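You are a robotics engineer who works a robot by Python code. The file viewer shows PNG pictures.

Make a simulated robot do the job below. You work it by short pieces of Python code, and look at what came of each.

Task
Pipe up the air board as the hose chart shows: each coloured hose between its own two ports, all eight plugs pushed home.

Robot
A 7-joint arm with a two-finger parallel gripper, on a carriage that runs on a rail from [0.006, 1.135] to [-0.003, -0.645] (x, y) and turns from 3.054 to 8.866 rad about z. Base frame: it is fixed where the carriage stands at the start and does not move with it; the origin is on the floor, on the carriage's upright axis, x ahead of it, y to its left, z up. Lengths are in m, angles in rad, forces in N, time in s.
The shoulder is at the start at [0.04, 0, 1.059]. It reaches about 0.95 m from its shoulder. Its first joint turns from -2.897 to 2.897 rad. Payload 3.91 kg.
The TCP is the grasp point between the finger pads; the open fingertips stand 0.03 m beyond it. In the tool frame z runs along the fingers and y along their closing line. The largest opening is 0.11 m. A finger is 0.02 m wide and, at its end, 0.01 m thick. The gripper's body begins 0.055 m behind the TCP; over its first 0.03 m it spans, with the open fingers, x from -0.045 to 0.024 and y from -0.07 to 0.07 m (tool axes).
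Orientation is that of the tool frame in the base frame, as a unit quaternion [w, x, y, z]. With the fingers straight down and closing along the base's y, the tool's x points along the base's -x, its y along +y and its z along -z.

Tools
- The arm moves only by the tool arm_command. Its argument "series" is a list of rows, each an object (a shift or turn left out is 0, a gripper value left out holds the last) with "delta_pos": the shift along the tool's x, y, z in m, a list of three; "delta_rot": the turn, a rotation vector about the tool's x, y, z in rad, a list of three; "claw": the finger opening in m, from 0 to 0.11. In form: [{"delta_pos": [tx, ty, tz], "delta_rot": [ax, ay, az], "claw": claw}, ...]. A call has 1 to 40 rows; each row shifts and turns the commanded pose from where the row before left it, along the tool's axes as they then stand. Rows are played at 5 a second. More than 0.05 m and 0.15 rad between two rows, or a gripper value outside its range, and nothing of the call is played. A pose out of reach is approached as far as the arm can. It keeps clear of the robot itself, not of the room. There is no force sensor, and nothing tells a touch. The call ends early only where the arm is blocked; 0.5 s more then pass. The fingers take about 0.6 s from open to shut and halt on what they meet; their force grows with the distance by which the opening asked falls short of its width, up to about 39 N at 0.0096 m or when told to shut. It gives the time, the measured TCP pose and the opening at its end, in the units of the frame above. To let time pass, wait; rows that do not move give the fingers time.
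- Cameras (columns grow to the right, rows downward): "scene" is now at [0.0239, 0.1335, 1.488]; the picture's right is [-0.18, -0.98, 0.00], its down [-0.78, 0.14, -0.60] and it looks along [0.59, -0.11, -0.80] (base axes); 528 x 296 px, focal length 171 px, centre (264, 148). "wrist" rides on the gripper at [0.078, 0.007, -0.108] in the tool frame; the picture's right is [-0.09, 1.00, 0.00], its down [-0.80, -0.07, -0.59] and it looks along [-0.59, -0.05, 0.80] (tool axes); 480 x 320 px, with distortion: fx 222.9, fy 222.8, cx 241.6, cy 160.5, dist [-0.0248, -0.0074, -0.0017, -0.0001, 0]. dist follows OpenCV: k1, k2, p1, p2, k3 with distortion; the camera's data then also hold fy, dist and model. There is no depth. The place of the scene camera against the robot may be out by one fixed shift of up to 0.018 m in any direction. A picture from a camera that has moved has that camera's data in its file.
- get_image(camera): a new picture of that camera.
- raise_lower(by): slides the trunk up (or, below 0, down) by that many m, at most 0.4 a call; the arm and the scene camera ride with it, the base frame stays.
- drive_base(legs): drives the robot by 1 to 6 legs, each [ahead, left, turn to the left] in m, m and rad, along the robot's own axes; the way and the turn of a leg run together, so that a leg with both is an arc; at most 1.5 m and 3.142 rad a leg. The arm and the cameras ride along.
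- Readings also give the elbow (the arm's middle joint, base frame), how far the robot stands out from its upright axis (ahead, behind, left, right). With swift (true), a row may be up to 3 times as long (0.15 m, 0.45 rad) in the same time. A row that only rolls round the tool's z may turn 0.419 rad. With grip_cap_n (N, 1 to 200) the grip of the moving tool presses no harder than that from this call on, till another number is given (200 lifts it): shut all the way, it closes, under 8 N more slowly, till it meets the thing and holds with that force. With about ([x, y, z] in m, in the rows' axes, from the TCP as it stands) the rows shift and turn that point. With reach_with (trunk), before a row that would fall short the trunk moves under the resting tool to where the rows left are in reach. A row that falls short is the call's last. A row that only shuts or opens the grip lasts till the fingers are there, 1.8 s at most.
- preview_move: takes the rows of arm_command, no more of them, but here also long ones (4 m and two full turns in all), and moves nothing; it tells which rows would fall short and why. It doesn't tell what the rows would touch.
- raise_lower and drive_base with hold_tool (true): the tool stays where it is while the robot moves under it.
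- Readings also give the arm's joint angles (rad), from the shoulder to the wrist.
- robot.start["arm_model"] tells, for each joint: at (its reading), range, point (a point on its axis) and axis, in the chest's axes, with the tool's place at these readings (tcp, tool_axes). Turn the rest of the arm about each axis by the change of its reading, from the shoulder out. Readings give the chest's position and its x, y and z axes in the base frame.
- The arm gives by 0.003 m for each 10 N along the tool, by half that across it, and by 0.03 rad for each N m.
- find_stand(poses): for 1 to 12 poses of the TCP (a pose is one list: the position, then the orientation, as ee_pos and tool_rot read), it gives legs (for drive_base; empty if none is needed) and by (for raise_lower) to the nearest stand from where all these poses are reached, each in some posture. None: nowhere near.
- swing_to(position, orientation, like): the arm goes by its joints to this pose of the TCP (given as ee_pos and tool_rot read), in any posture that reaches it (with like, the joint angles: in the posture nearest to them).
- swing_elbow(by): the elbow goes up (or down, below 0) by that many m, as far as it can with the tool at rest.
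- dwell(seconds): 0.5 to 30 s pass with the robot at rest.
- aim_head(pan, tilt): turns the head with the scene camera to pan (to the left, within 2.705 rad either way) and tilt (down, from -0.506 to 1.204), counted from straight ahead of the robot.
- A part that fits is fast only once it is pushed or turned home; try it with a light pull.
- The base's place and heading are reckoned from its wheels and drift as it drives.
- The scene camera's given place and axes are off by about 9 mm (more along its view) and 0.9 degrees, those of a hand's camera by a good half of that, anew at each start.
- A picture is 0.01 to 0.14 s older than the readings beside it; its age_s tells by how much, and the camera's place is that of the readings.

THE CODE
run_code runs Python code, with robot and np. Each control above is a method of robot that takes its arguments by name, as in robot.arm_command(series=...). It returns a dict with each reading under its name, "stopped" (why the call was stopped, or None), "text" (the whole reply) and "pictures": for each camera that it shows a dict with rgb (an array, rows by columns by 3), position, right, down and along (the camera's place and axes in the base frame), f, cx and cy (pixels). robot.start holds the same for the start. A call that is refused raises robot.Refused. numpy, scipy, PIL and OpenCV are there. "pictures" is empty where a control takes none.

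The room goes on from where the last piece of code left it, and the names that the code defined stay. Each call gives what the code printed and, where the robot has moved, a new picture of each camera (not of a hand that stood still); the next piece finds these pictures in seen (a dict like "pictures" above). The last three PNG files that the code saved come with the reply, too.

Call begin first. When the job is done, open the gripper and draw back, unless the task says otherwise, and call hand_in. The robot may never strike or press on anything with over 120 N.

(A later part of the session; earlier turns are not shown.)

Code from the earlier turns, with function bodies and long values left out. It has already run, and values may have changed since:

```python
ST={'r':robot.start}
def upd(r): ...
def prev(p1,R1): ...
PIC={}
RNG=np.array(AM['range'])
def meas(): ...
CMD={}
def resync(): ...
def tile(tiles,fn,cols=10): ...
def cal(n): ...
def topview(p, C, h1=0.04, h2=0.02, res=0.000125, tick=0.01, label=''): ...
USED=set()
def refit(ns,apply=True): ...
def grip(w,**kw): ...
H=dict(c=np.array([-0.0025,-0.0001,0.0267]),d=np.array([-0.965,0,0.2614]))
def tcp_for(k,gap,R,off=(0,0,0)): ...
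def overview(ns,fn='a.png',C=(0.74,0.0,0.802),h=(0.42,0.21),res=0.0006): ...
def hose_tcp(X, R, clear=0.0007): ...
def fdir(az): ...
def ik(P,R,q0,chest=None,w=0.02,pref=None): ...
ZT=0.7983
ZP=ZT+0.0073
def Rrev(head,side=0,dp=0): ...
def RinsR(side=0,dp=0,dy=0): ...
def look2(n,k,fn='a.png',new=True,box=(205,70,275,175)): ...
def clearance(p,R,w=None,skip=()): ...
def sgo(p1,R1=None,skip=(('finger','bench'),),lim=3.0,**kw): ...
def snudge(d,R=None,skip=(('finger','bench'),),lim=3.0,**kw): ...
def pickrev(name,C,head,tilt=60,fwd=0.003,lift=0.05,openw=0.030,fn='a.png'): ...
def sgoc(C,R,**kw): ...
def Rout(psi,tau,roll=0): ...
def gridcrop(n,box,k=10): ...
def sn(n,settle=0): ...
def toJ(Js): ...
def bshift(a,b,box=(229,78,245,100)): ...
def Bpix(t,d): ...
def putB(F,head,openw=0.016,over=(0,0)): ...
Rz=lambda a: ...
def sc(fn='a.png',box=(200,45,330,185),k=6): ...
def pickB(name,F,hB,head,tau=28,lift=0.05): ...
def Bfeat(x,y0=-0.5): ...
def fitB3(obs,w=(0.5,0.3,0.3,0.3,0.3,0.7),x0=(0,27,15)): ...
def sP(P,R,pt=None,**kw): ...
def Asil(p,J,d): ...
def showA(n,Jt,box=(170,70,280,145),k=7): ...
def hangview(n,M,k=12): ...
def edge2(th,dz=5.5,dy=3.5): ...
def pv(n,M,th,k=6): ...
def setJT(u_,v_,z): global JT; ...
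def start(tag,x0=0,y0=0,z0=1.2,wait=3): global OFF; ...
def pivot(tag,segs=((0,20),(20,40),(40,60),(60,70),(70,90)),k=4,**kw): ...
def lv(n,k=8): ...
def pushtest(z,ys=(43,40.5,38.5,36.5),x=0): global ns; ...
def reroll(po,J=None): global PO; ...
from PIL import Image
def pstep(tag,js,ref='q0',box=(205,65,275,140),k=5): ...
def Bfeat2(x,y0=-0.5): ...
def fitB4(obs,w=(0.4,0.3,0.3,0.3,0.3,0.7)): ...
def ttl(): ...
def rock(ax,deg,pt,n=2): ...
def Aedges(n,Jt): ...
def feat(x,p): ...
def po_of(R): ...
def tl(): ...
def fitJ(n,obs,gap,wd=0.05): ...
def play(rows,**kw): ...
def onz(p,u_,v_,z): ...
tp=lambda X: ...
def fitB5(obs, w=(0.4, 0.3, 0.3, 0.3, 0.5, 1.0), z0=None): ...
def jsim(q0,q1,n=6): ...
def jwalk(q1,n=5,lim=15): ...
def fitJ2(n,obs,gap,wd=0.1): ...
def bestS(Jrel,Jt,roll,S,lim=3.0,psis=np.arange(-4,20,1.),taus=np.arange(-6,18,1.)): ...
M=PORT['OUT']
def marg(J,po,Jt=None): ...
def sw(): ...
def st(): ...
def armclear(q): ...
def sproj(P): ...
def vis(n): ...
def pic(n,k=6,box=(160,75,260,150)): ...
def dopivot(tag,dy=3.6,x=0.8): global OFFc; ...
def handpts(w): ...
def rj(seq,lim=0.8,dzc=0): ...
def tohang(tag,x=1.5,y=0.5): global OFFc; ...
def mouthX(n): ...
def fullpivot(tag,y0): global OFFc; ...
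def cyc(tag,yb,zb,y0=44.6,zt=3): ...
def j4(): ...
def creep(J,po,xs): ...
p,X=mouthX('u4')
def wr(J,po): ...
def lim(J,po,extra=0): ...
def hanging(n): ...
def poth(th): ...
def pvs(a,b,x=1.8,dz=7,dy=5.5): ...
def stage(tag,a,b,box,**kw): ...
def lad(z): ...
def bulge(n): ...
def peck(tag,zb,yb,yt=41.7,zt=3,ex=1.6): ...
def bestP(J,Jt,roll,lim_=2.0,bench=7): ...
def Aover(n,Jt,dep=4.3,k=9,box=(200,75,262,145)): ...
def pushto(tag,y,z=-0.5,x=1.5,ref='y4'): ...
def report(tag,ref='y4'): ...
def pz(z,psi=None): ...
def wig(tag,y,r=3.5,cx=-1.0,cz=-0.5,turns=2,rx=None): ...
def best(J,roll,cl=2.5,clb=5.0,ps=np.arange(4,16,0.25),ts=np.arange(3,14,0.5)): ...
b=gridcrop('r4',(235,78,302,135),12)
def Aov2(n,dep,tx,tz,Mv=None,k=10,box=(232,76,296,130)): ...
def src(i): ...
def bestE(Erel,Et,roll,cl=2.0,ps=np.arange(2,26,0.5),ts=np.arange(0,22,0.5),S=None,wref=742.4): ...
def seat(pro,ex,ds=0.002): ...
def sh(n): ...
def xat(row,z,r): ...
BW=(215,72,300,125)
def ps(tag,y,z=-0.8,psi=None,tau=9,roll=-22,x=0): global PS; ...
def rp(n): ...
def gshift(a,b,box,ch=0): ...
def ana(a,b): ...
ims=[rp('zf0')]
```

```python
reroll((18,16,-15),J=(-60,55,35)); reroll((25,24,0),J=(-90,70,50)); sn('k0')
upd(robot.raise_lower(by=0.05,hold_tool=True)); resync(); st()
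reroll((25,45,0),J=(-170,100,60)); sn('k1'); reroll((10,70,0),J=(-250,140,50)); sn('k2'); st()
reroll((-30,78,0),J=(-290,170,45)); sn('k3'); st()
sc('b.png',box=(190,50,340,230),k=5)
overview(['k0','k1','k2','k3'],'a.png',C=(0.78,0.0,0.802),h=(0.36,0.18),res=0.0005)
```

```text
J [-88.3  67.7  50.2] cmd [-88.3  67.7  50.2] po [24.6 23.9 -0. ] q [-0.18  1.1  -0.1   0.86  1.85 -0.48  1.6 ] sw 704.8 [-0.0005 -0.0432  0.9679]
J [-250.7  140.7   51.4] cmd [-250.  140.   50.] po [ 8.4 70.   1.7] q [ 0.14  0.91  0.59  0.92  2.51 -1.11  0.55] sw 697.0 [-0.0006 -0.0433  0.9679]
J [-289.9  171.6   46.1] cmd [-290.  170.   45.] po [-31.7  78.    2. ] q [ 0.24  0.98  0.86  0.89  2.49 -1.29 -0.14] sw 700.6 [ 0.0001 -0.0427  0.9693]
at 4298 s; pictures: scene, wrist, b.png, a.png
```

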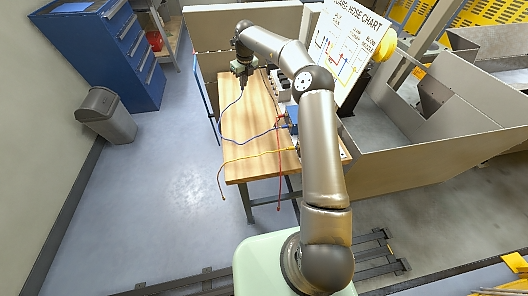

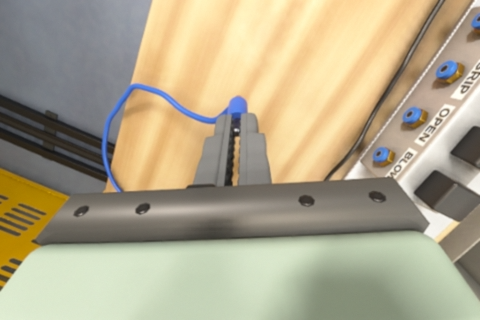

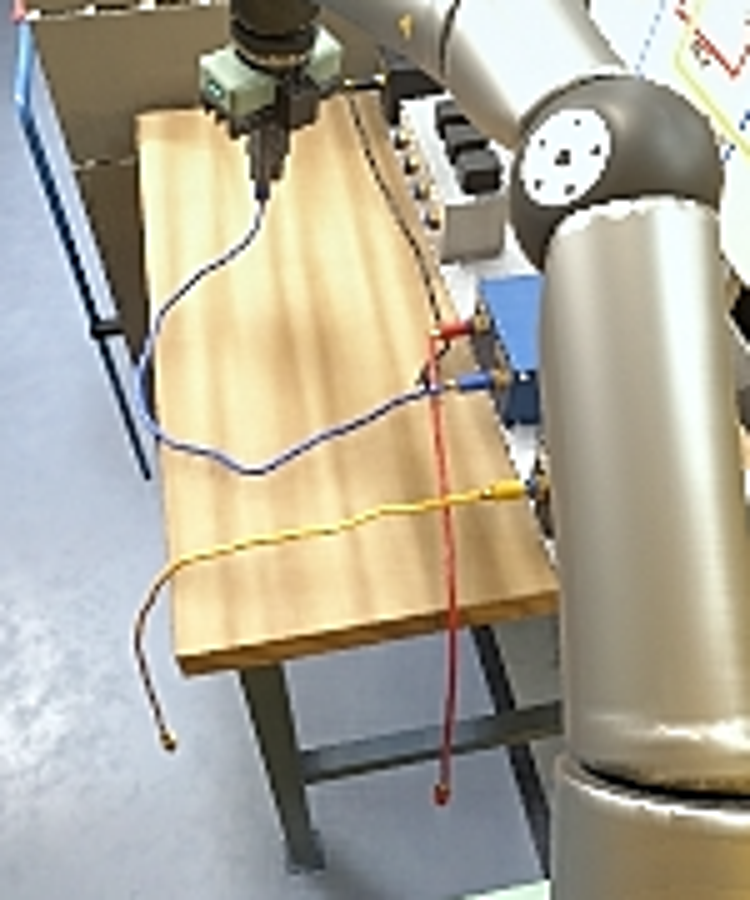

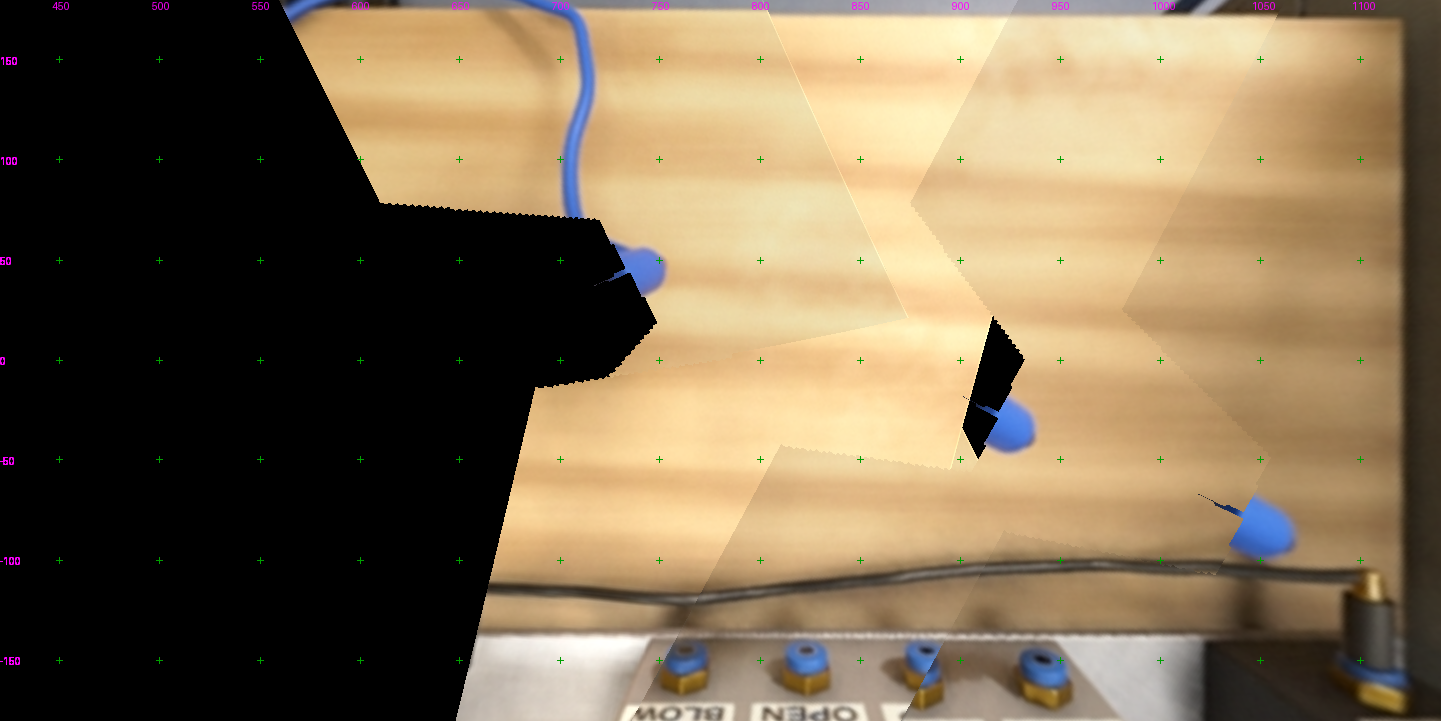

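```python
JT=np.array([0.005,0.0,0.068])
def JJ(x,y,z): return (np.array([x,y,z])-M)*1000
reroll((-70,75,0),J=JJ(0.76,0.02,0.87)); reroll((-100,68,0),J=JJ(0.755,0.003,0.825)); st()
R=CMD['R']; E=np.array([0.755,0.003,ZT+0.001]); print(clearance(E-R@JT+[0,-0.018,-0.012],R)[:3])
sgo(E-R@JT+[0,0,0.005],R,ds=0.008); sgo(E-R@JT,R,ds=0.002); sn('p0')
grip(0.0,grip_cap_n=3); f=fdir(100)
for a,dz in ((0.005,-0.003),(0.005,-0.004),(0.004,-0.005),(0.004,-0.006)):
    snudge(-f*a+[0,0,dz],ds=0.003)
sn('p1'); print(ST['r']['grip_width']); grip(0.016); upd(robot.dwell(seconds=0.6)); sn('p2')
tile([gridcrop(n,(190,55,290,175),5) for n in ('p0','p1','p2')],'a.png',3)
```

```text
J [-298.4  128.1  -24. ] cmd [-296.8  127.1  -25.7] po [-99.9  67.6   0.3] q [ 0.2   1.37  1.13  0.26  2.44 -1.7  -1.66] sw 743.6 [-0.0016 -0.0438  0.9717]
[(18.6, 'finger', 'bench'), (26.4, 'body', 'valve'), (26.9, 'body', 'cBLOW')]
0.0056
at 4312 s; pictures: scene, wrist, a.png
```

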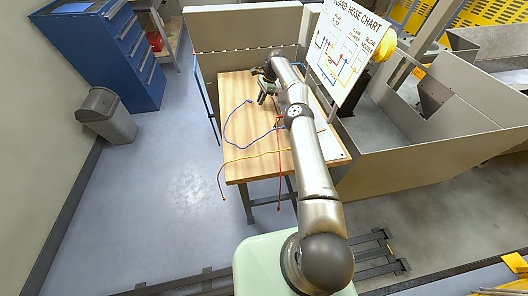

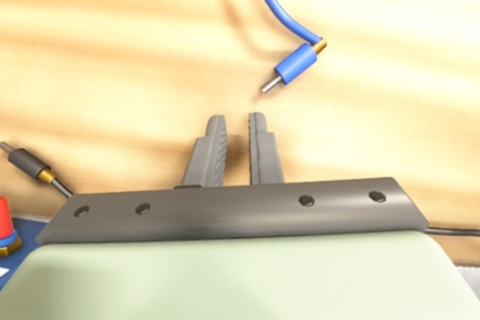

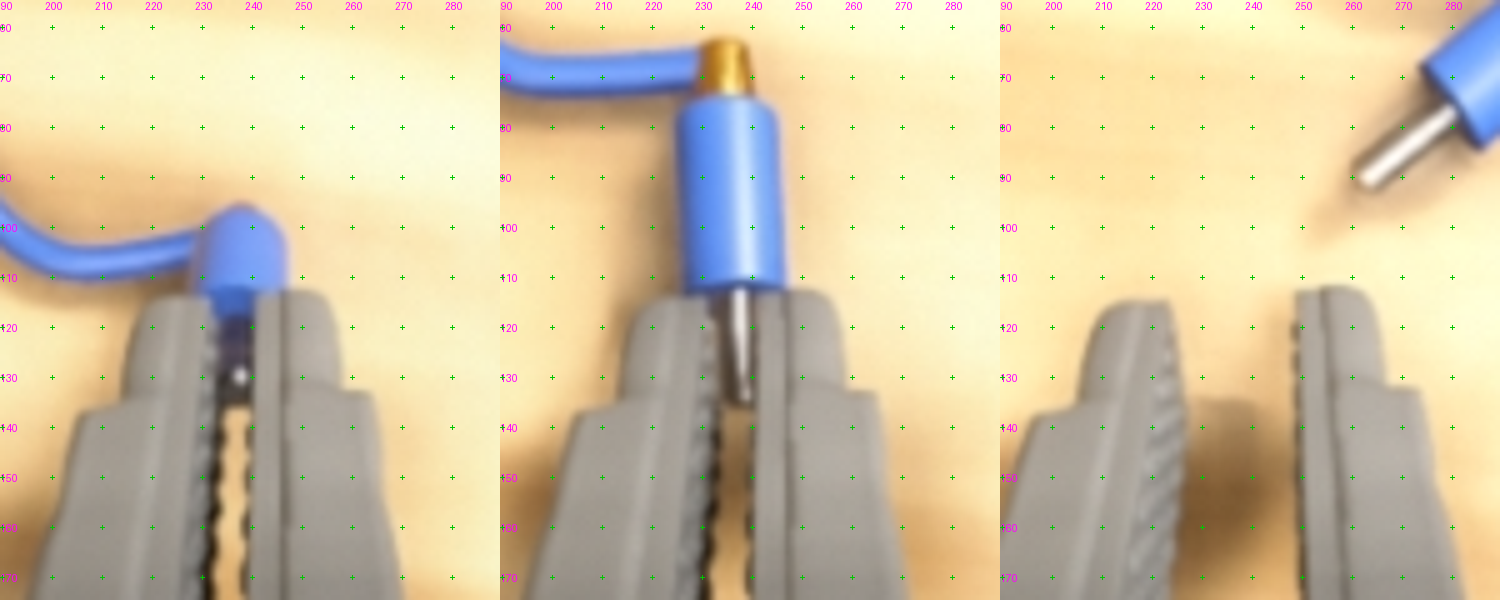

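```python
sgo(CMD['p']+[-0.02,0.01,0.04],Rout(-100,75,0),ds=0.015,da=0.08); sn('p3')
sgo([0.66,0.0,0.92],Rout(-60,88,0),ds=0.03,da=0.13,claw=0.04); sn('p4'); st()
sgo([0.63,-0.02,0.92],Rout(-10,90,0),ds=0.03,da=0.13,claw=0.06); sn('p5'); st()
overview(['p2','p3','p4','p5'],'a.png',C=(0.68,0.0,0.802),h=(0.26,0.2),res=0.0004)
topview(cal('p5'),[0.60,-0.06,ZP],0.05,0.035,0.000125).save('b.png')
```

```text
J [-387.8  132.6    2.3] cmd [-388.1  131.     1.7] po [-53.7  87.9  -6.5] q [ 0.43  0.87  0.92  1.29  2.48 -1.26 -0.58] sw 636.9 [-0.0005 -0.0425  0.9693]
J [-417.6  105.     0.8] cmd [-417.1  105.     1.2] po [-63.3  89.7  53.5] q [ 0.46  0.77  0.82  1.42  2.57 -1.19  0.25] sw 610.2 [-0.0016 -0.0433  0.9698]
at 4317 s; pictures: scene, wrist, a.png, b.png
```

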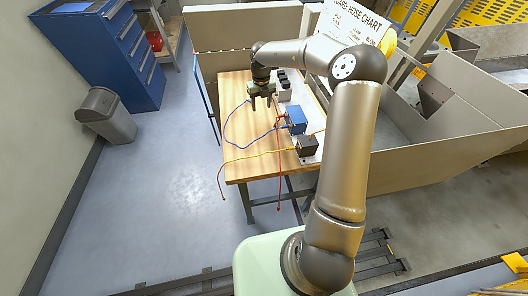

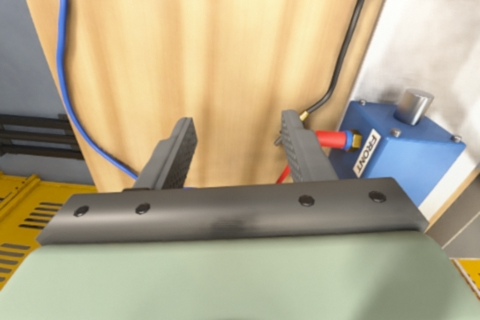

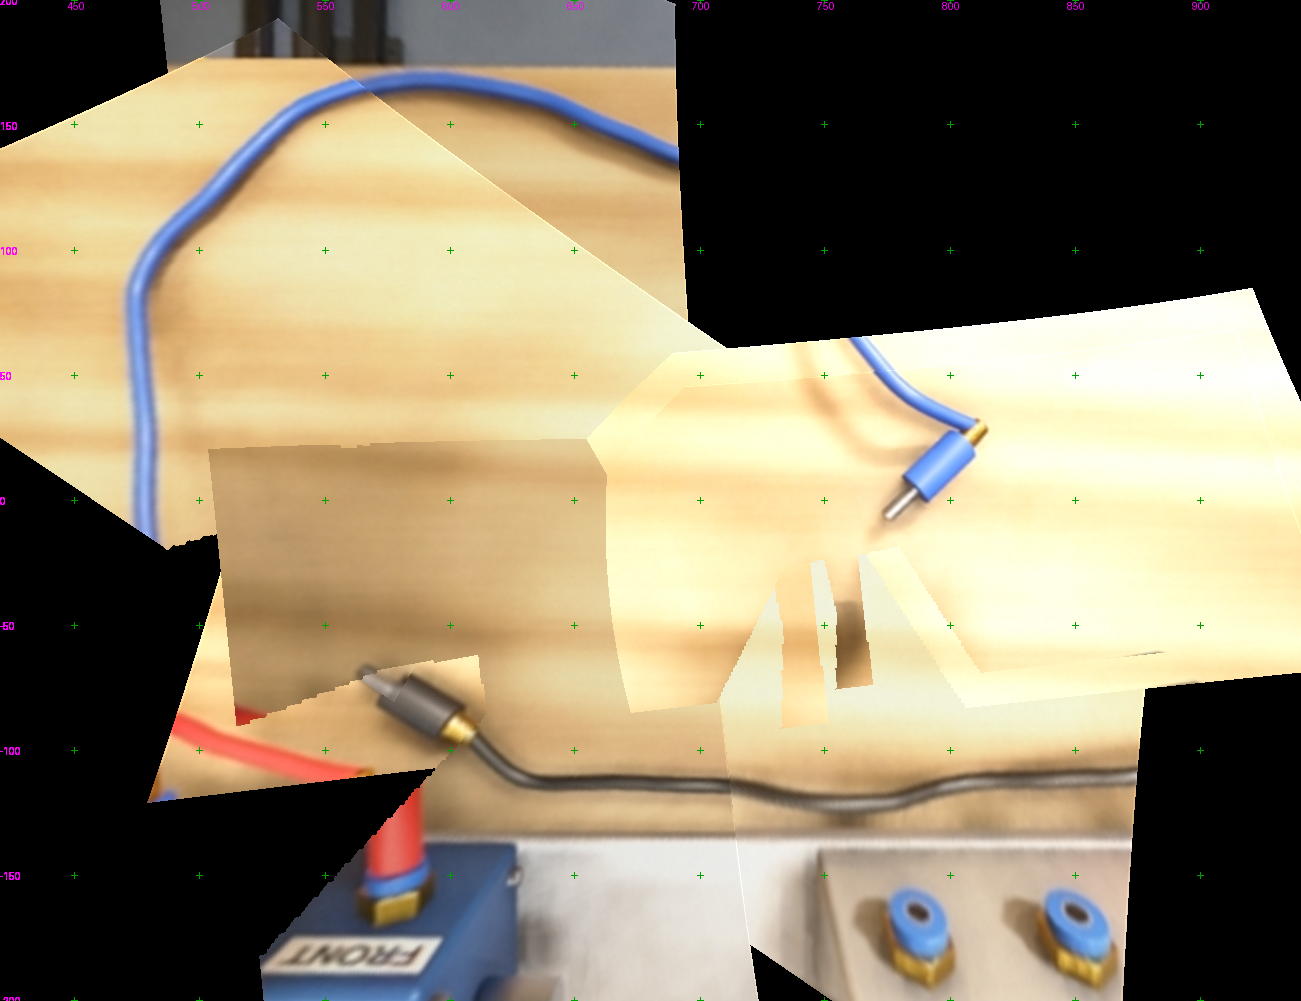

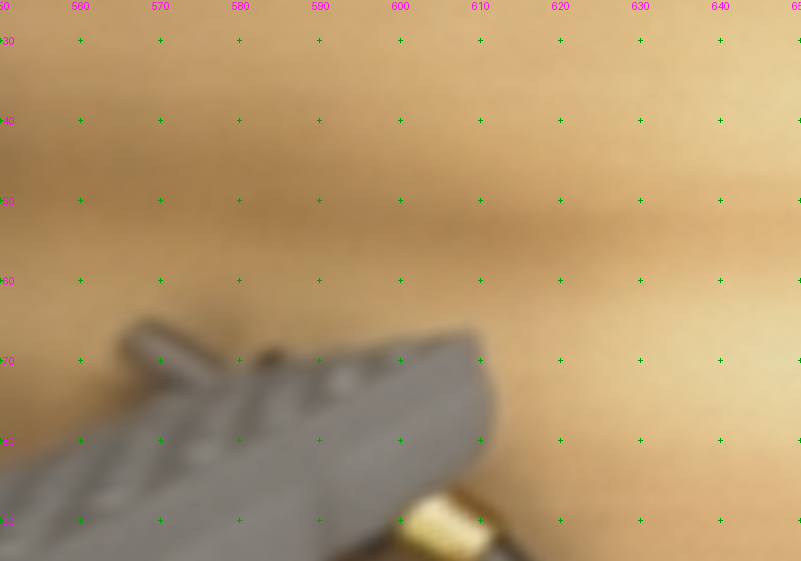

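```python
R=Rout(0,90,0); G=np.array([0.664,-0.1135]); T=hose_tcp(G,R,0.0007)
print(clearance(T,R,0.016,skip=(('finger','bench'),))[:4])
sgo([0.68,-0.09,0.90],R,ds=0.03,claw=0.03); sn('g0')
sgo(T+[0,0,0.025],R,ds=0.015,claw=0.018); sn('g1'); p=cal('g1')
a=topview(p,[0.664,-0.105,0.8013],0.06,0.03,0.000125); b=topview(cal('g0'),[0.664,-0.105,0.8013],0.06,0.03,0.000125); tile([a,b],'a.png',1); print(meas()[0],CMD['p'])
```

```text
[(-1.0, 'body', 'cyl'), (4.5, 'finger', 'board'), (15.5, 'finger', 'rod'), (17.9, 'cam', 'sol')]
Traceback (most recent call last):
  File "code597", line 4, in <module>
    sgo(T+[0,0,0.025],R,ds=0.015,claw=0.018); sn('g1'); p=cal('g1')
    ~~~^^^^^^^^^^^^^^^^^^^^^^^^^^^^^^^^^^^^^
  File "code210", line 44, in sgo
    check(p1,R1,max(kw.get('claw') or 0,ST['r']['grip_width']),skip,lim); kw.setdefault('quiet',True)
    ~~~~~^^^^^^^^^^^^^^^^^^^^^^^^^^^^^^^^^^^^^^^^^^^^^^^^^^^^^^^^^^^^^^^
  File "code210", line 41, in check
    if worst[0]<lim: raise Unsafe(str(worst))
                     ^^^^^^^^^^^^^^^^^^^^^^^^
Unsafe: (2.9, 'finger', 'rod')
at 4319 s; pictures: scene, wrist
```

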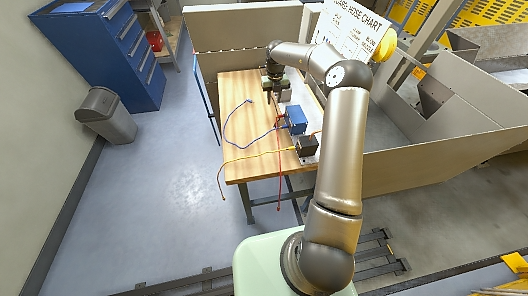

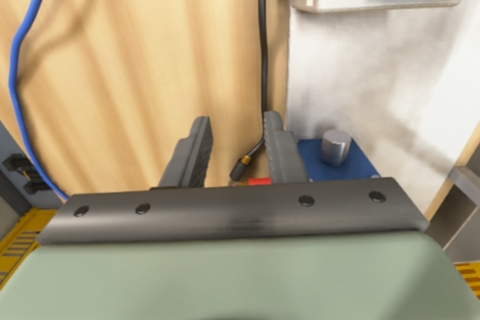

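```python
grip(0.016); G=np.array([0.680,-0.1135]); T=hose_tcp(G,R,0.0007); print(clearance(T,R,0.016,skip=(('finger','bench'),))[:4])
sgo(T+[0,0,0.025],R,ds=0.015); sn('g1'); p=cal('g1')
a=topview(p,[0.674,-0.105,0.8013],0.06,0.03,0.000125); b=topview(cal('g0'),[0.674,-0.105,0.8013],0.06,0.03,0.000125); tile([a,b],'a.png',1); print(meas()[0],CMD['p'])
```

```text
[(4.0, 'body', 'cyl'), (4.5, 'finger', 'board'), (16.3, 'finger', 'rod'), (17.9, 'cam', 'sol')]
[ 0.6793 -0.113   0.8543] [ 0.6798 -0.1134  0.8541]
at 4321 s; pictures: scene, wrist, a.png
```

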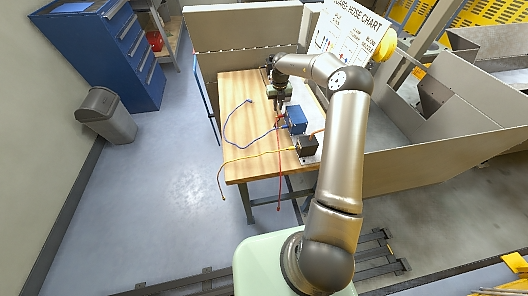

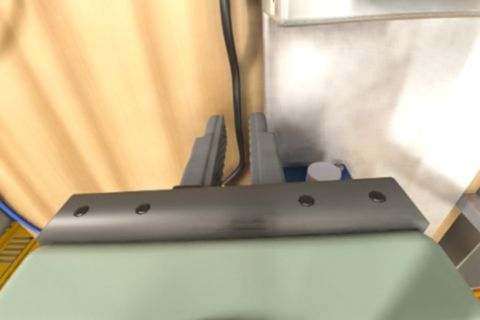

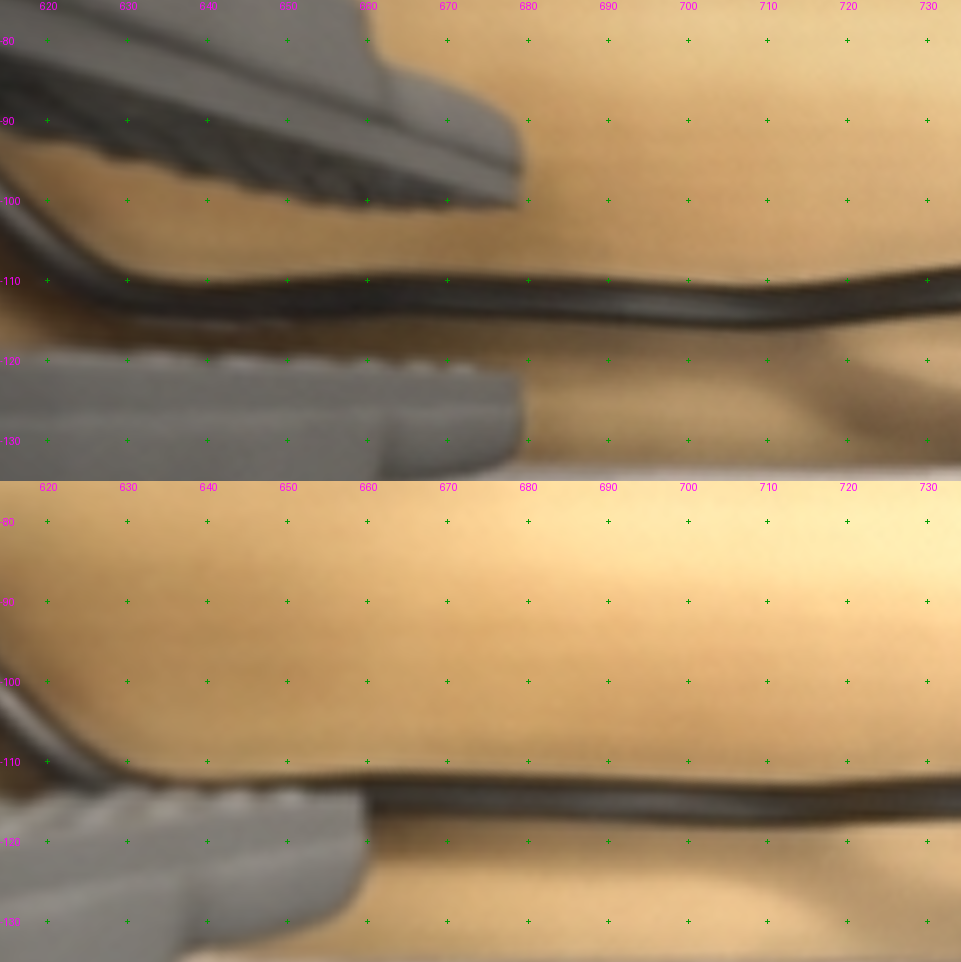

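```python
G=np.array([0.681,-0.1125]); T=hose_tcp(G,R,0.0007)
sgo(T+[0,0,0.005],R,ds=0.008); sgo(T,R,ds=0.003); grip(0.0,grip_cap_n=20); print(ST['r']['grip_width'])
zh=T[2]
sgo([0.69,-0.10,zh+0.006],R,ds=0.008); sgo([0.72,-0.075,zh+0.012],Rout(-20,90,0),ds=0.012,da=0.08); sn('g2')
sgo([0.725,-0.03,zh+0.025],Rout(-55,90,0),ds=0.012,da=0.1); sn('g3')
sgo([0.71,0.02,zh+0.025],Rout(-90,90,0),ds=0.012,da=0.1); sn('g4'); st(); sc('b.png',box=(205,60,315,180),k=7)
tile([Image.fromarray(PIC[n]['rgb']) for n in ('g2','g3','g4')],'a.png',3)
```

```text
0.0052
J [-341.4  147.6  -63.6] cmd [-341.7  148.7  -64.5] po [ 96.9  89.8 173.2] q [ 0.31  1.12  0.97  1.03  2.27 -1.35 -1.08] sw 681.2 [-0.0015 -0.0435  0.9698]
at 4331 s; pictures: scene, wrist, b.png, a.png
```

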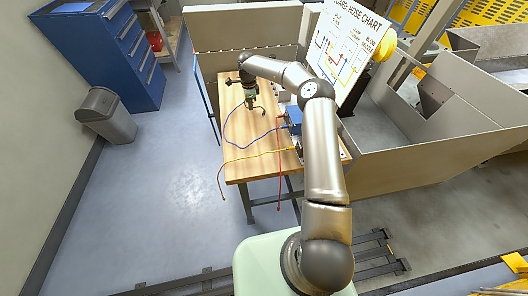

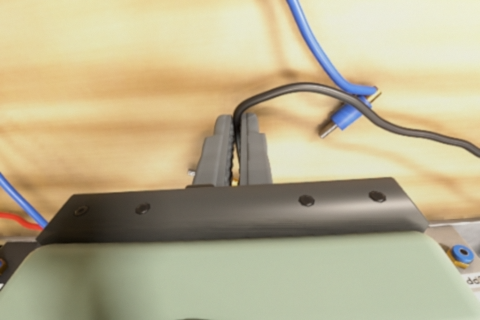

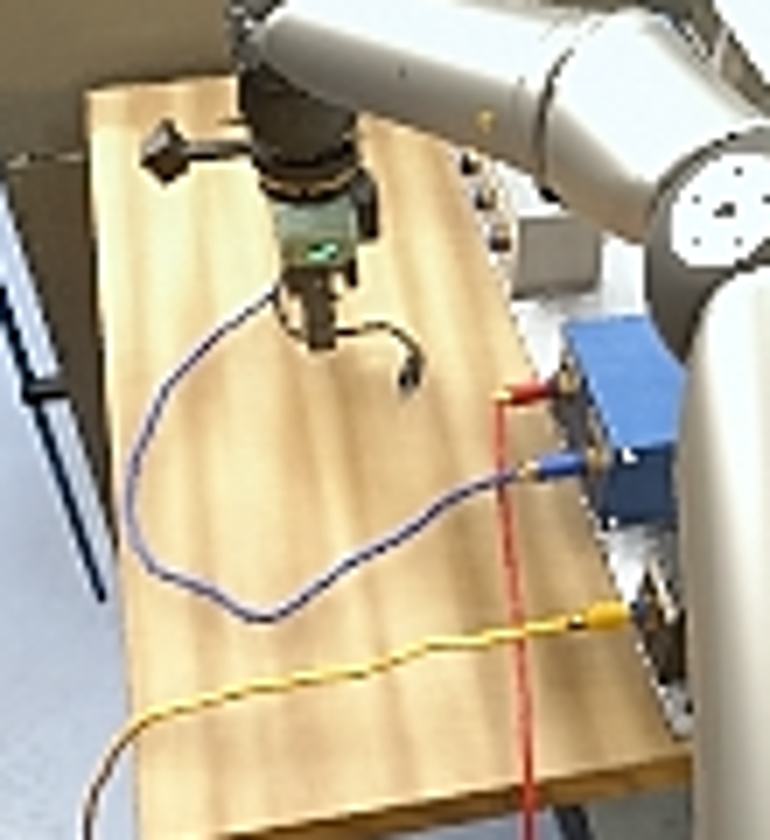

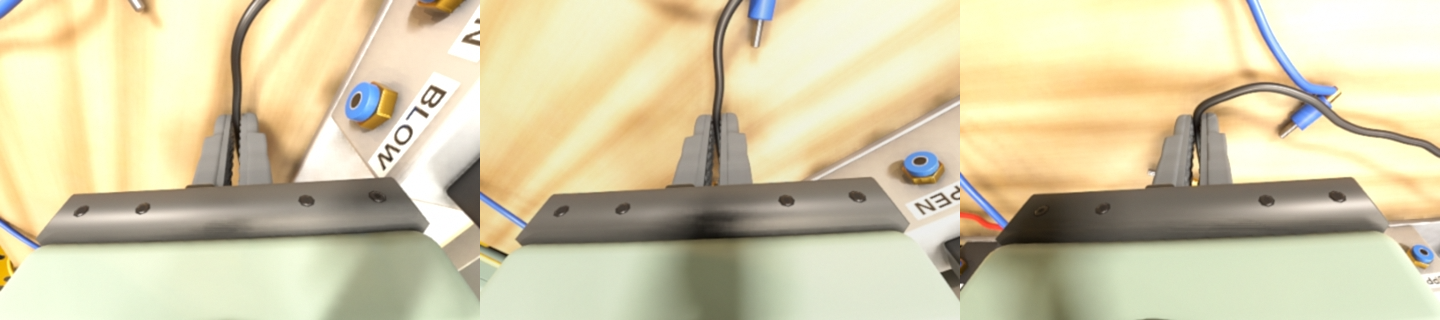

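```python
sgo([0.715,0.015,zh+0.012],Rout(-72,90,0),ds=0.01,da=0.08); sgo([0.715,0.015,zh+0.002],ds=0.005); grip(0.02); upd(robot.dwell(seconds=0.5))
sgo([0.715,0.015,zh+0.05],ds=0.015); sgo([0.70,-0.01,0.91],Rout(-10,90,0),ds=0.02,claw=0.08); sn('g5')
sgo([0.75,-0.01,0.92],Rout(10,80,0),ds=0.02); sn('g6')
overview(['g5','g6'],'a.png',C=(0.74,0.0,0.804),h=(0.16,0.14),res=0.0003)
```

```text
at 4340 s; pictures: scene, wrist, a.png
```

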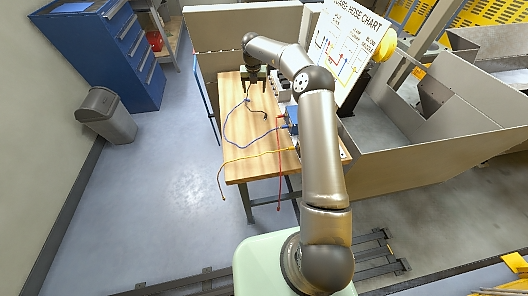

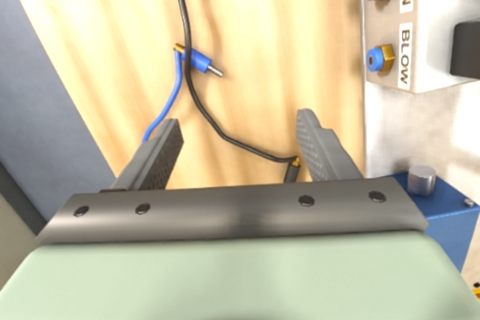

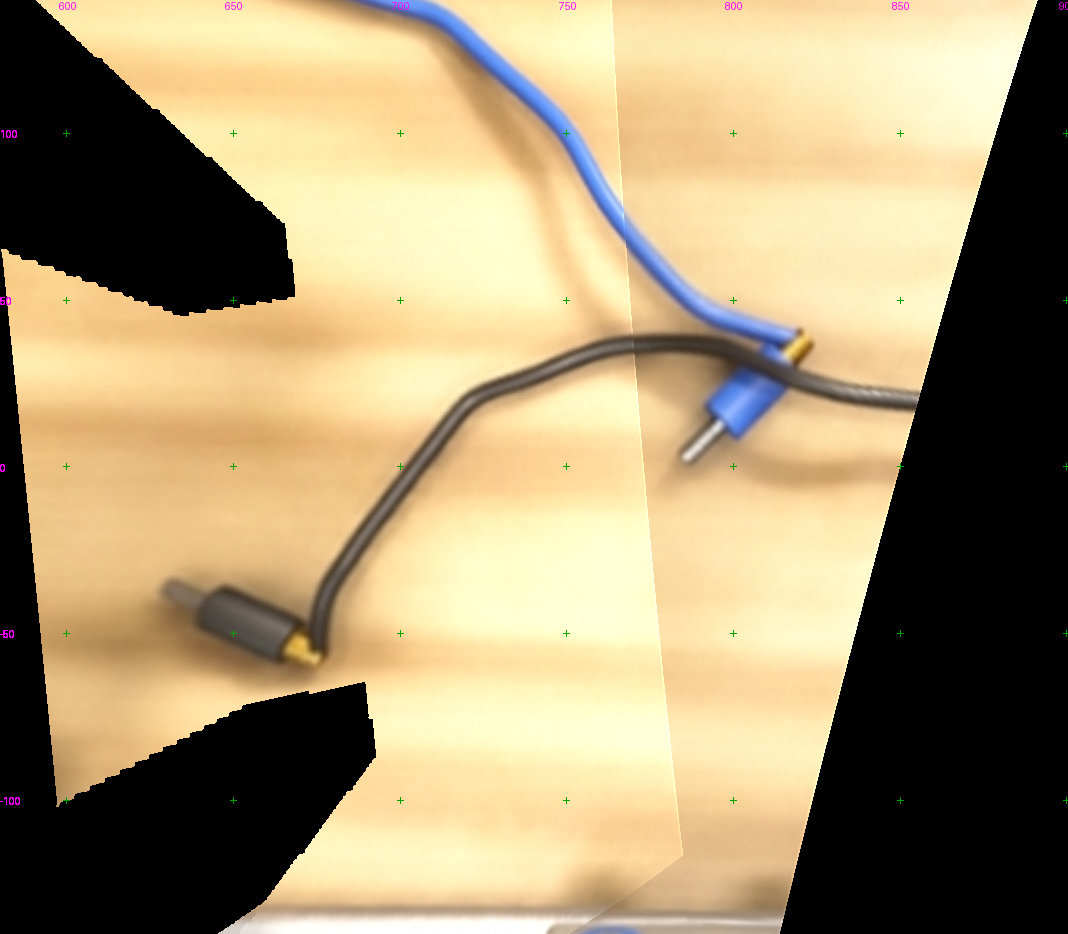

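```python
def vgrab(C,psi,tau=90,openw=0.028,name='vg'):
    R=Rout(psi,tau,0); T=hose_tcp(np.array(C),R,0.0008)
    sgo(T+[0,0,0.03],R,ds=0.025,claw=openw); sn(name+'a'); sgo(T+[0,0,0.006],R,ds=0.008); sgo(T,R,ds=0.003); sn(name+'b')
    grip(0.0,grip_cap_n=200); print('w',ST['r']['grip_width']); sn(name+'c'); return T
topview(cal('g5'),[0.655,-0.047,ZP],0.04,0.025,0.000125).save('b.png')
T=vgrab((0.6555,-0.047),23)
tile([gridcrop('vg'+n,(190,85,290,185),5) for n in 'abc'],'a.png',3)
```

```text
w 0.0135
at 4344 s; pictures: scene, wrist, b.png, a.png
```

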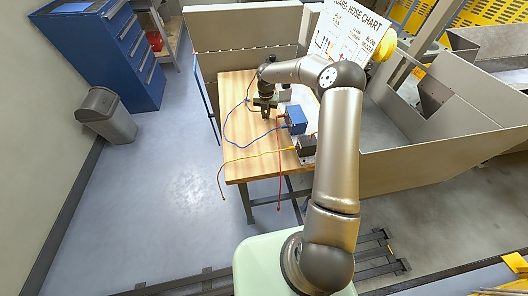

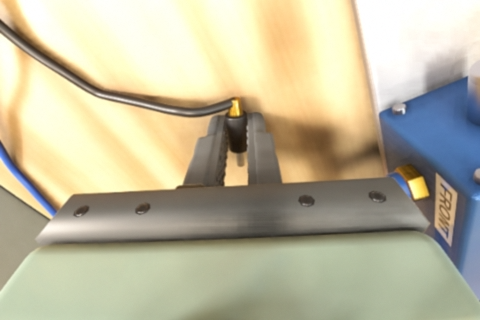

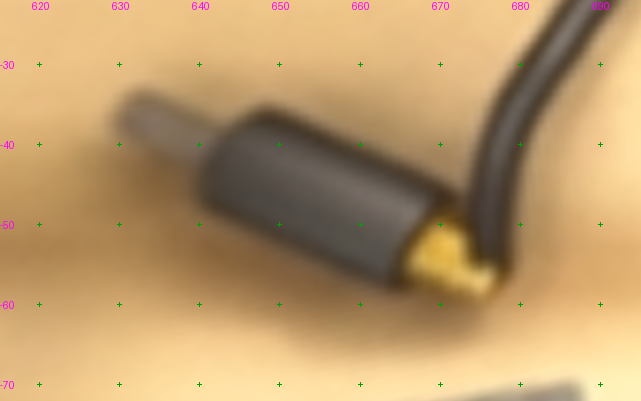

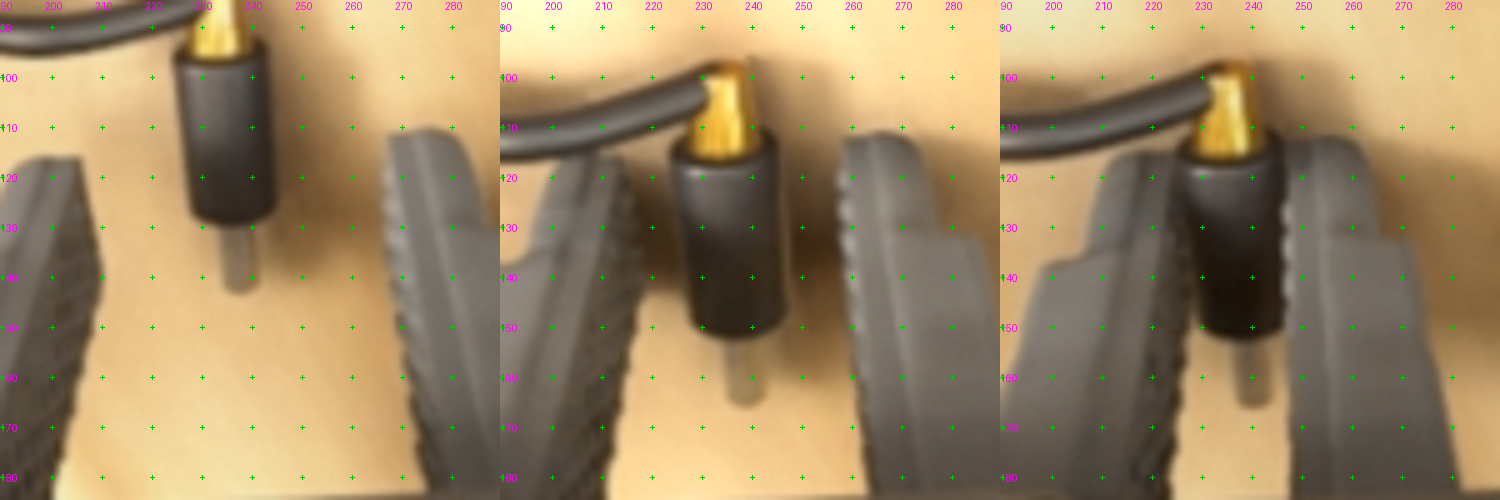

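```python
zh=T[2]
sgo([0.660,-0.045,zh+0.012],ds=0.008)
sgo([0.675,-0.045,zh+0.015],Rout(-45,90,0),ds=0.01,da=0.12); sgo([0.695,-0.045,zh+0.012],Rout(-115,90,0),ds=0.01,da=0.12); st()
sgo([0.695,-0.045,zh+0.0005],ds=0.004); grip(0.0,grip_cap_n=2); grip(0.02); upd(robot.dwell(seconds=0.5)); sn('vd'); grip(0.03); sgo([0.695,-0.045,zh+0.04],ds=0.012); sn('ve')
tile([gridcrop(n,(170,55,300,185),5) for n in ('vd','ve')],'a.png',2)
topview(cal('ve'),[0.695,-0.045,ZP],0.05,0.05,0.000125).save('b.png')
```

```text
J [-359.2   82.4  -78.9] cmd [-359.    83.4  -78. ] po [  -5.5   89.8 -109.3] q [ 0.5   1.16  1.1   1.17  2.15 -1.34 -1.51] sw 659.0 [-0.0004 -0.0433  0.9686]
at 4355 s; pictures: scene, wrist, a.png, b.png
```

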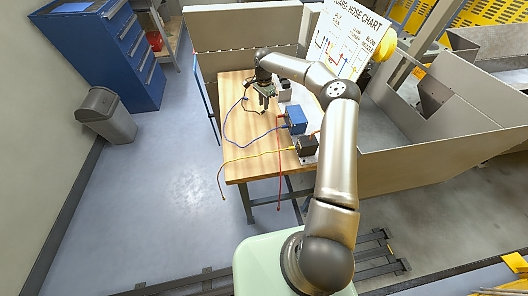

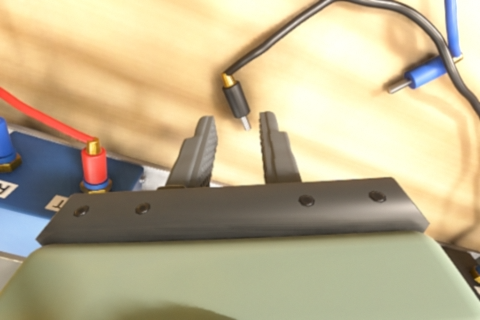

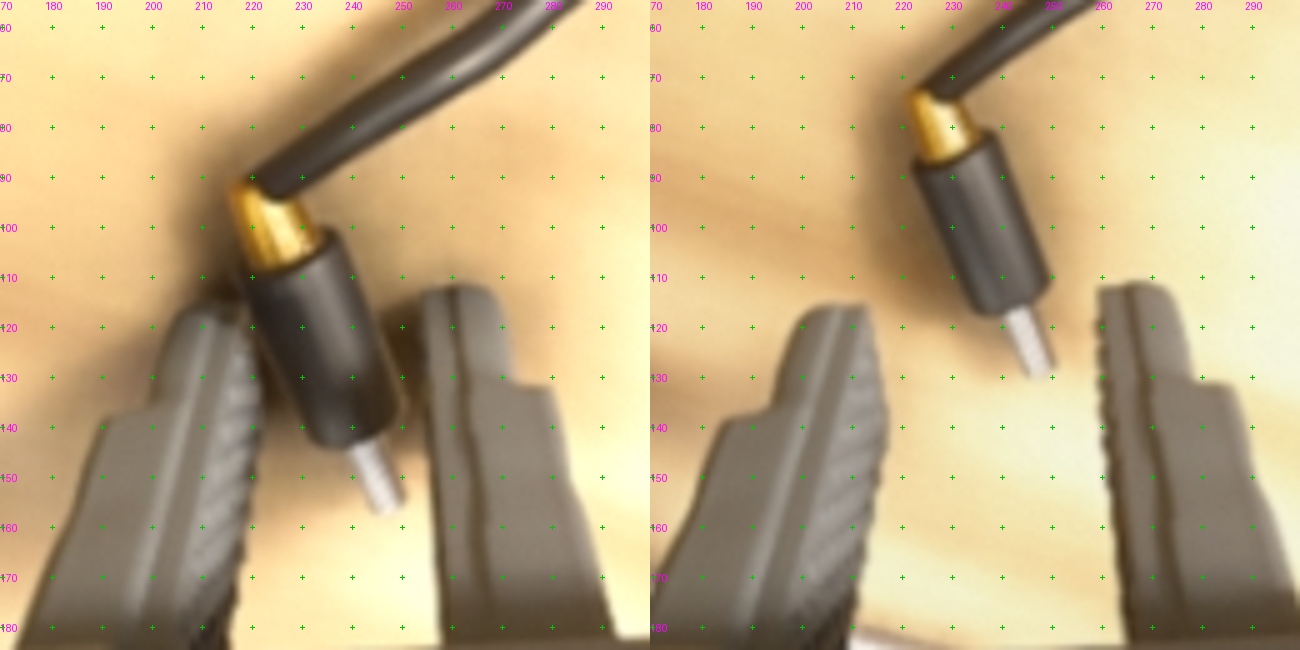

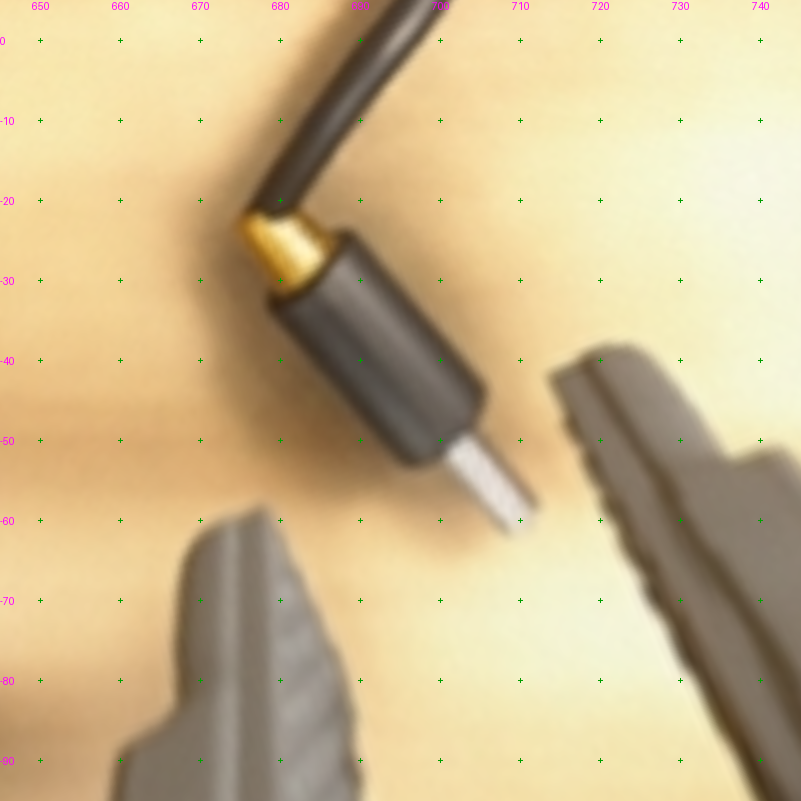

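```python
sgo([0.69,-0.03,0.90],Rout(-40,88,0),ds=0.02,da=0.14); sgo([0.685,-0.025,0.89],Rout(30,70,0),ds=0.02,da=0.14); sgo([0.675,-0.018,0.865],Rout(50,50,0),ds=0.015,da=0.12); sn('kb0'); st()
topview(cal('kb0'),[0.695,-0.040,ZP],0.04,0.035,0.000125).save('b.png')
```

```text
J [-345.9   69.8  -33.9] cmd [-346.2   69.7  -34.4] po [49.8 49.9  0.4] q [-0.03  0.71  0.29  1.61  1.96 -0.87  1.92] sw 566.9 [-0.0004 -0.0433  0.9686]
at 4361 s; pictures: scene, wrist, b.png
```

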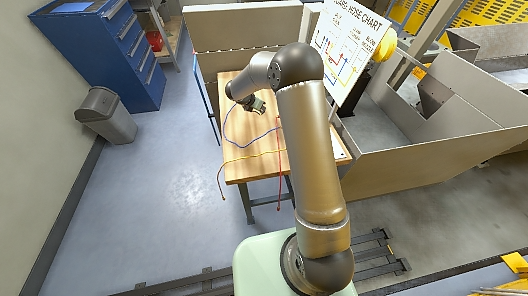

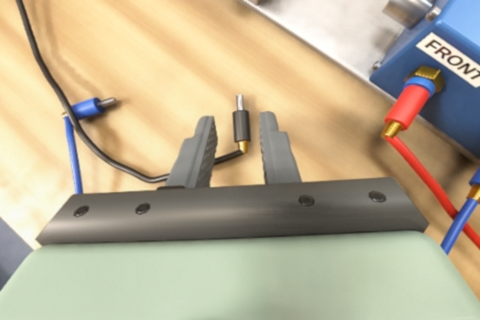

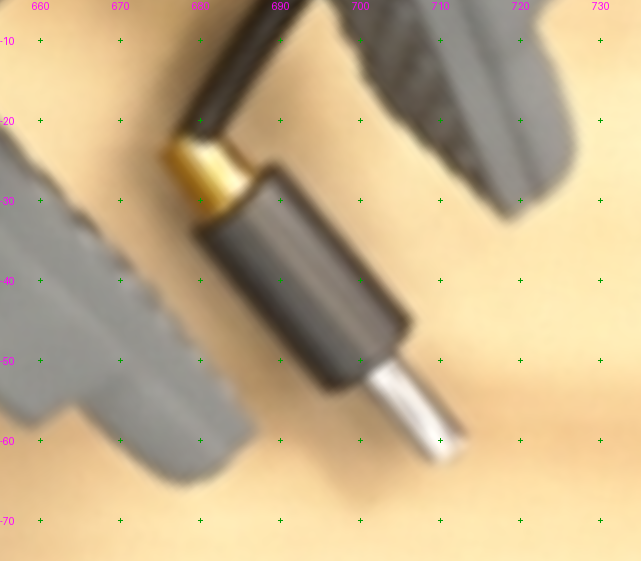

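```python
pickrev('kb',[0.6925,-0.0392],-49.8,tilt=40,fwd=-0.003,lift=0.05); st()
```

```text
clear at grasp [(43.3, 'body', 'bench'), (44.3, 'body', 'pFRONT')]
w 0.0135
c [-0.0032 -0.0012  0.0274] d [0.7673 0.0067 0.6413]
J [-339.2   57.6  -23.4] cmd [-338.3   59.2  -21.5] po [49.6 50.2 -0.2] q [ 0.    0.71  0.29  1.59  1.98 -0.87  1.86] sw 572.4 [-0.0004 -0.0433  0.9686]
at 4367 s; pictures: scene, wrist, a.png
```

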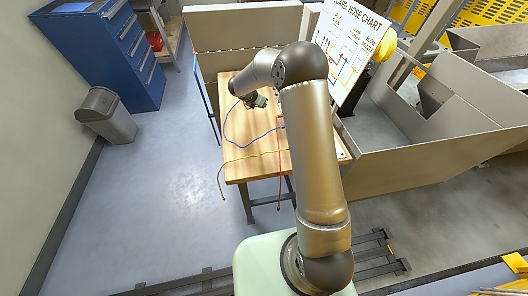

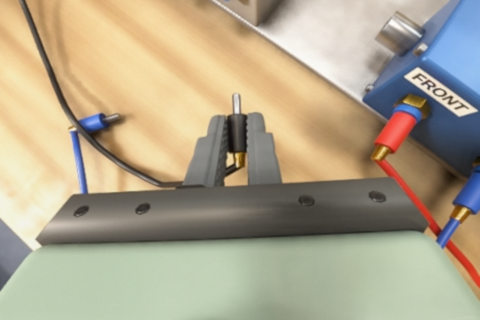

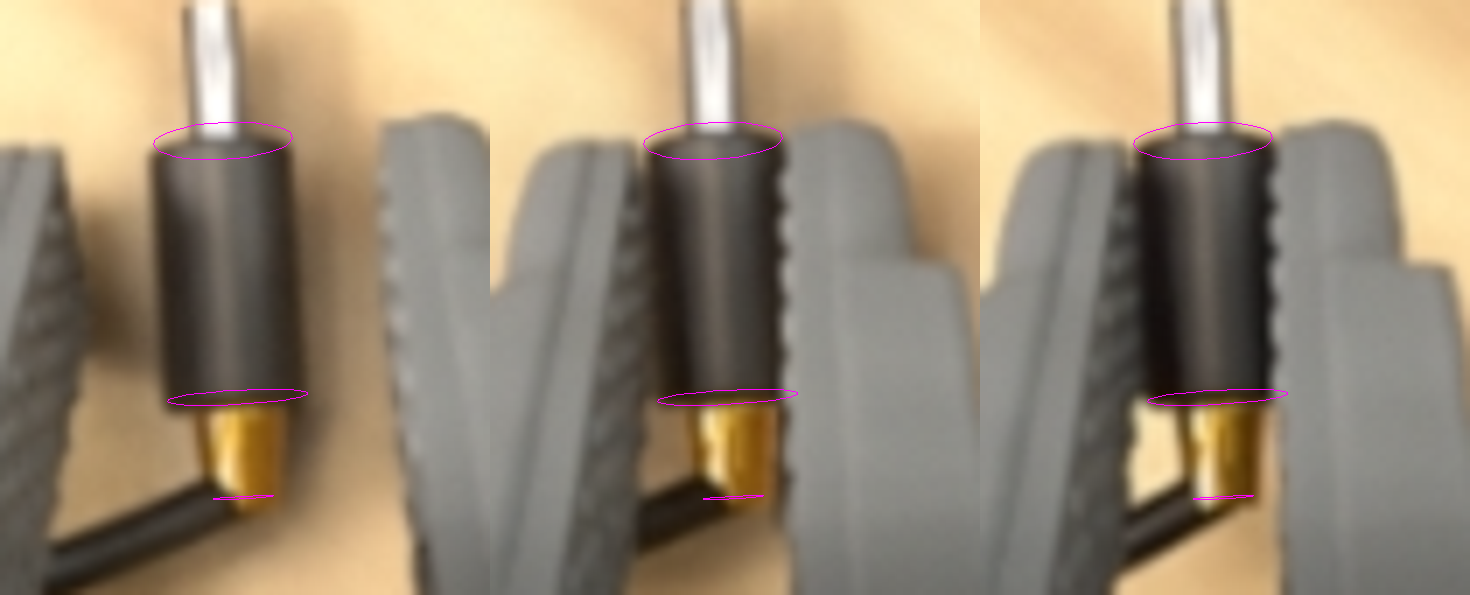

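```python
H['c']=H['c']-0.0008*H['d']
R=RinsR(-60)
for gap in (0.03,-0.026):
    T=tcp_for('SUPPLY',gap,R); q,e=ik(T,R,ST['r']['joint angles'],w=0.002,pref=0.3); print(gap,q.round(2),round(e,4),clearance(tcp_for('SUPPLY',max(gap,-0.016),R),R)[:3])
sgoc([0.72,-0.03,0.93],Rrev(-58),ds=0.02,da=0.1); sgoc([0.81,-0.035,0.94],Rrev(-72,-33),ds=0.02,da=0.1); st()
print(prev(tcp_for('SUPPLY',0.04,R,(-0.01,0,0.04)),R))
```

```text
0.03 [-0.11  1.38  0.3   0.49  1.56 -0.96  2.86] 0.0 [(26.4, 'body', 'bench'), (34.0, 'finger', 'bench'), (46.4, 'finger', 'cSUPPLY')]
-0.026 [-0.01  1.33  0.3   0.61  1.5  -0.89  2.91] 0.0 [(0.4, 'finger', 'cSUPPLY'), (16.0, 'finger', 'cGRIP'), (16.3, 'finger', 'valve')]
J [-217.2   63.8   66.2] cmd [-218.    62.4   67.1] po [38.7 39.8 45.2] q [-0.08  0.81  0.2   1.2   1.98 -0.84  2.33] sw 654.1 [-0.0005 -0.0433  0.9686]
every row is in reach
at 4370 s; pictures: scene, wrist
```

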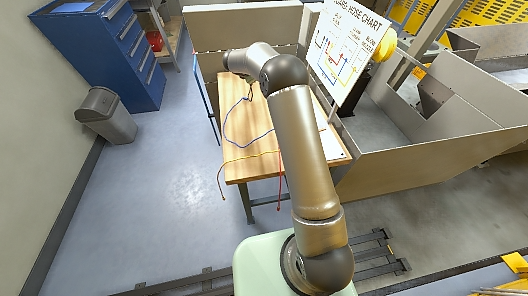

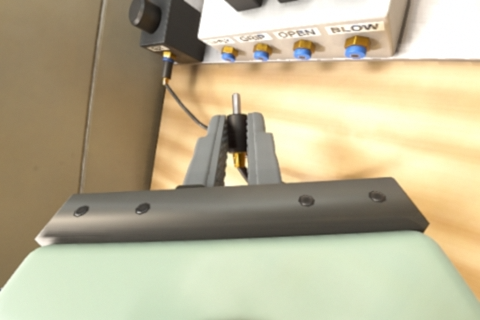

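```python
print(RNG.round(2)[6]); R=RinsR(-59)
sgo(tcp_for('SUPPLY',0.04,R,(-0.012,0,0.04)),R,ds=0.02,da=0.1); sn('f0'); st()
sgo(tcp_for('SUPPLY',0.028,R,(0,0,0.004)),R,ds=0.012); sn('f1')
sgo(tcp_for('SUPPLY',0.014,R),R,ds=0.006); sn('f2'); st()
x=refit(['f0','f1','f2'],apply=False)
e,s_=look2('f2','SUPPLY',new=False,box=(205,55,275,160))
```

```text
[-3.  3.]
J [-121.3   37.3   24.4] cmd [-121.4   37.7   25.5] po [44.4 23.3 68.6] q [-0.18  1.25  0.02  0.62  1.83 -0.91  2.85] sw 727.5 [-0.0005 -0.0433  0.9687]
J [-109.    13.3  -13.6] cmd [-109.4   12.2  -14. ] po [44.1 23.5 69.2] q [-0.15  1.36  0.03  0.51  1.83 -0.88  2.83] sw 735.2 [-0.0004 -0.0433  0.9686]
refit [('f0', 'GRIP'), ('f0', 'SUPPLY'), ('f1', 'GRIP'), ('f1', 'SUPPLY'), ('f2', 'GRIP'), ('f2', 'SUPPLY')] shift mm [-0.7  2.  -0.4] yaw deg -0.27 cost 2.8
f2 tip-port [ 0.5 15.3  0.5] bore at [ 1.5  0.  -1.5] s 0.92 tip-bore [-1.  15.3  2. ] axis err deg [ 0.2  0.  -0.3]
at 4374 s; pictures: scene, wrist, a.png
```

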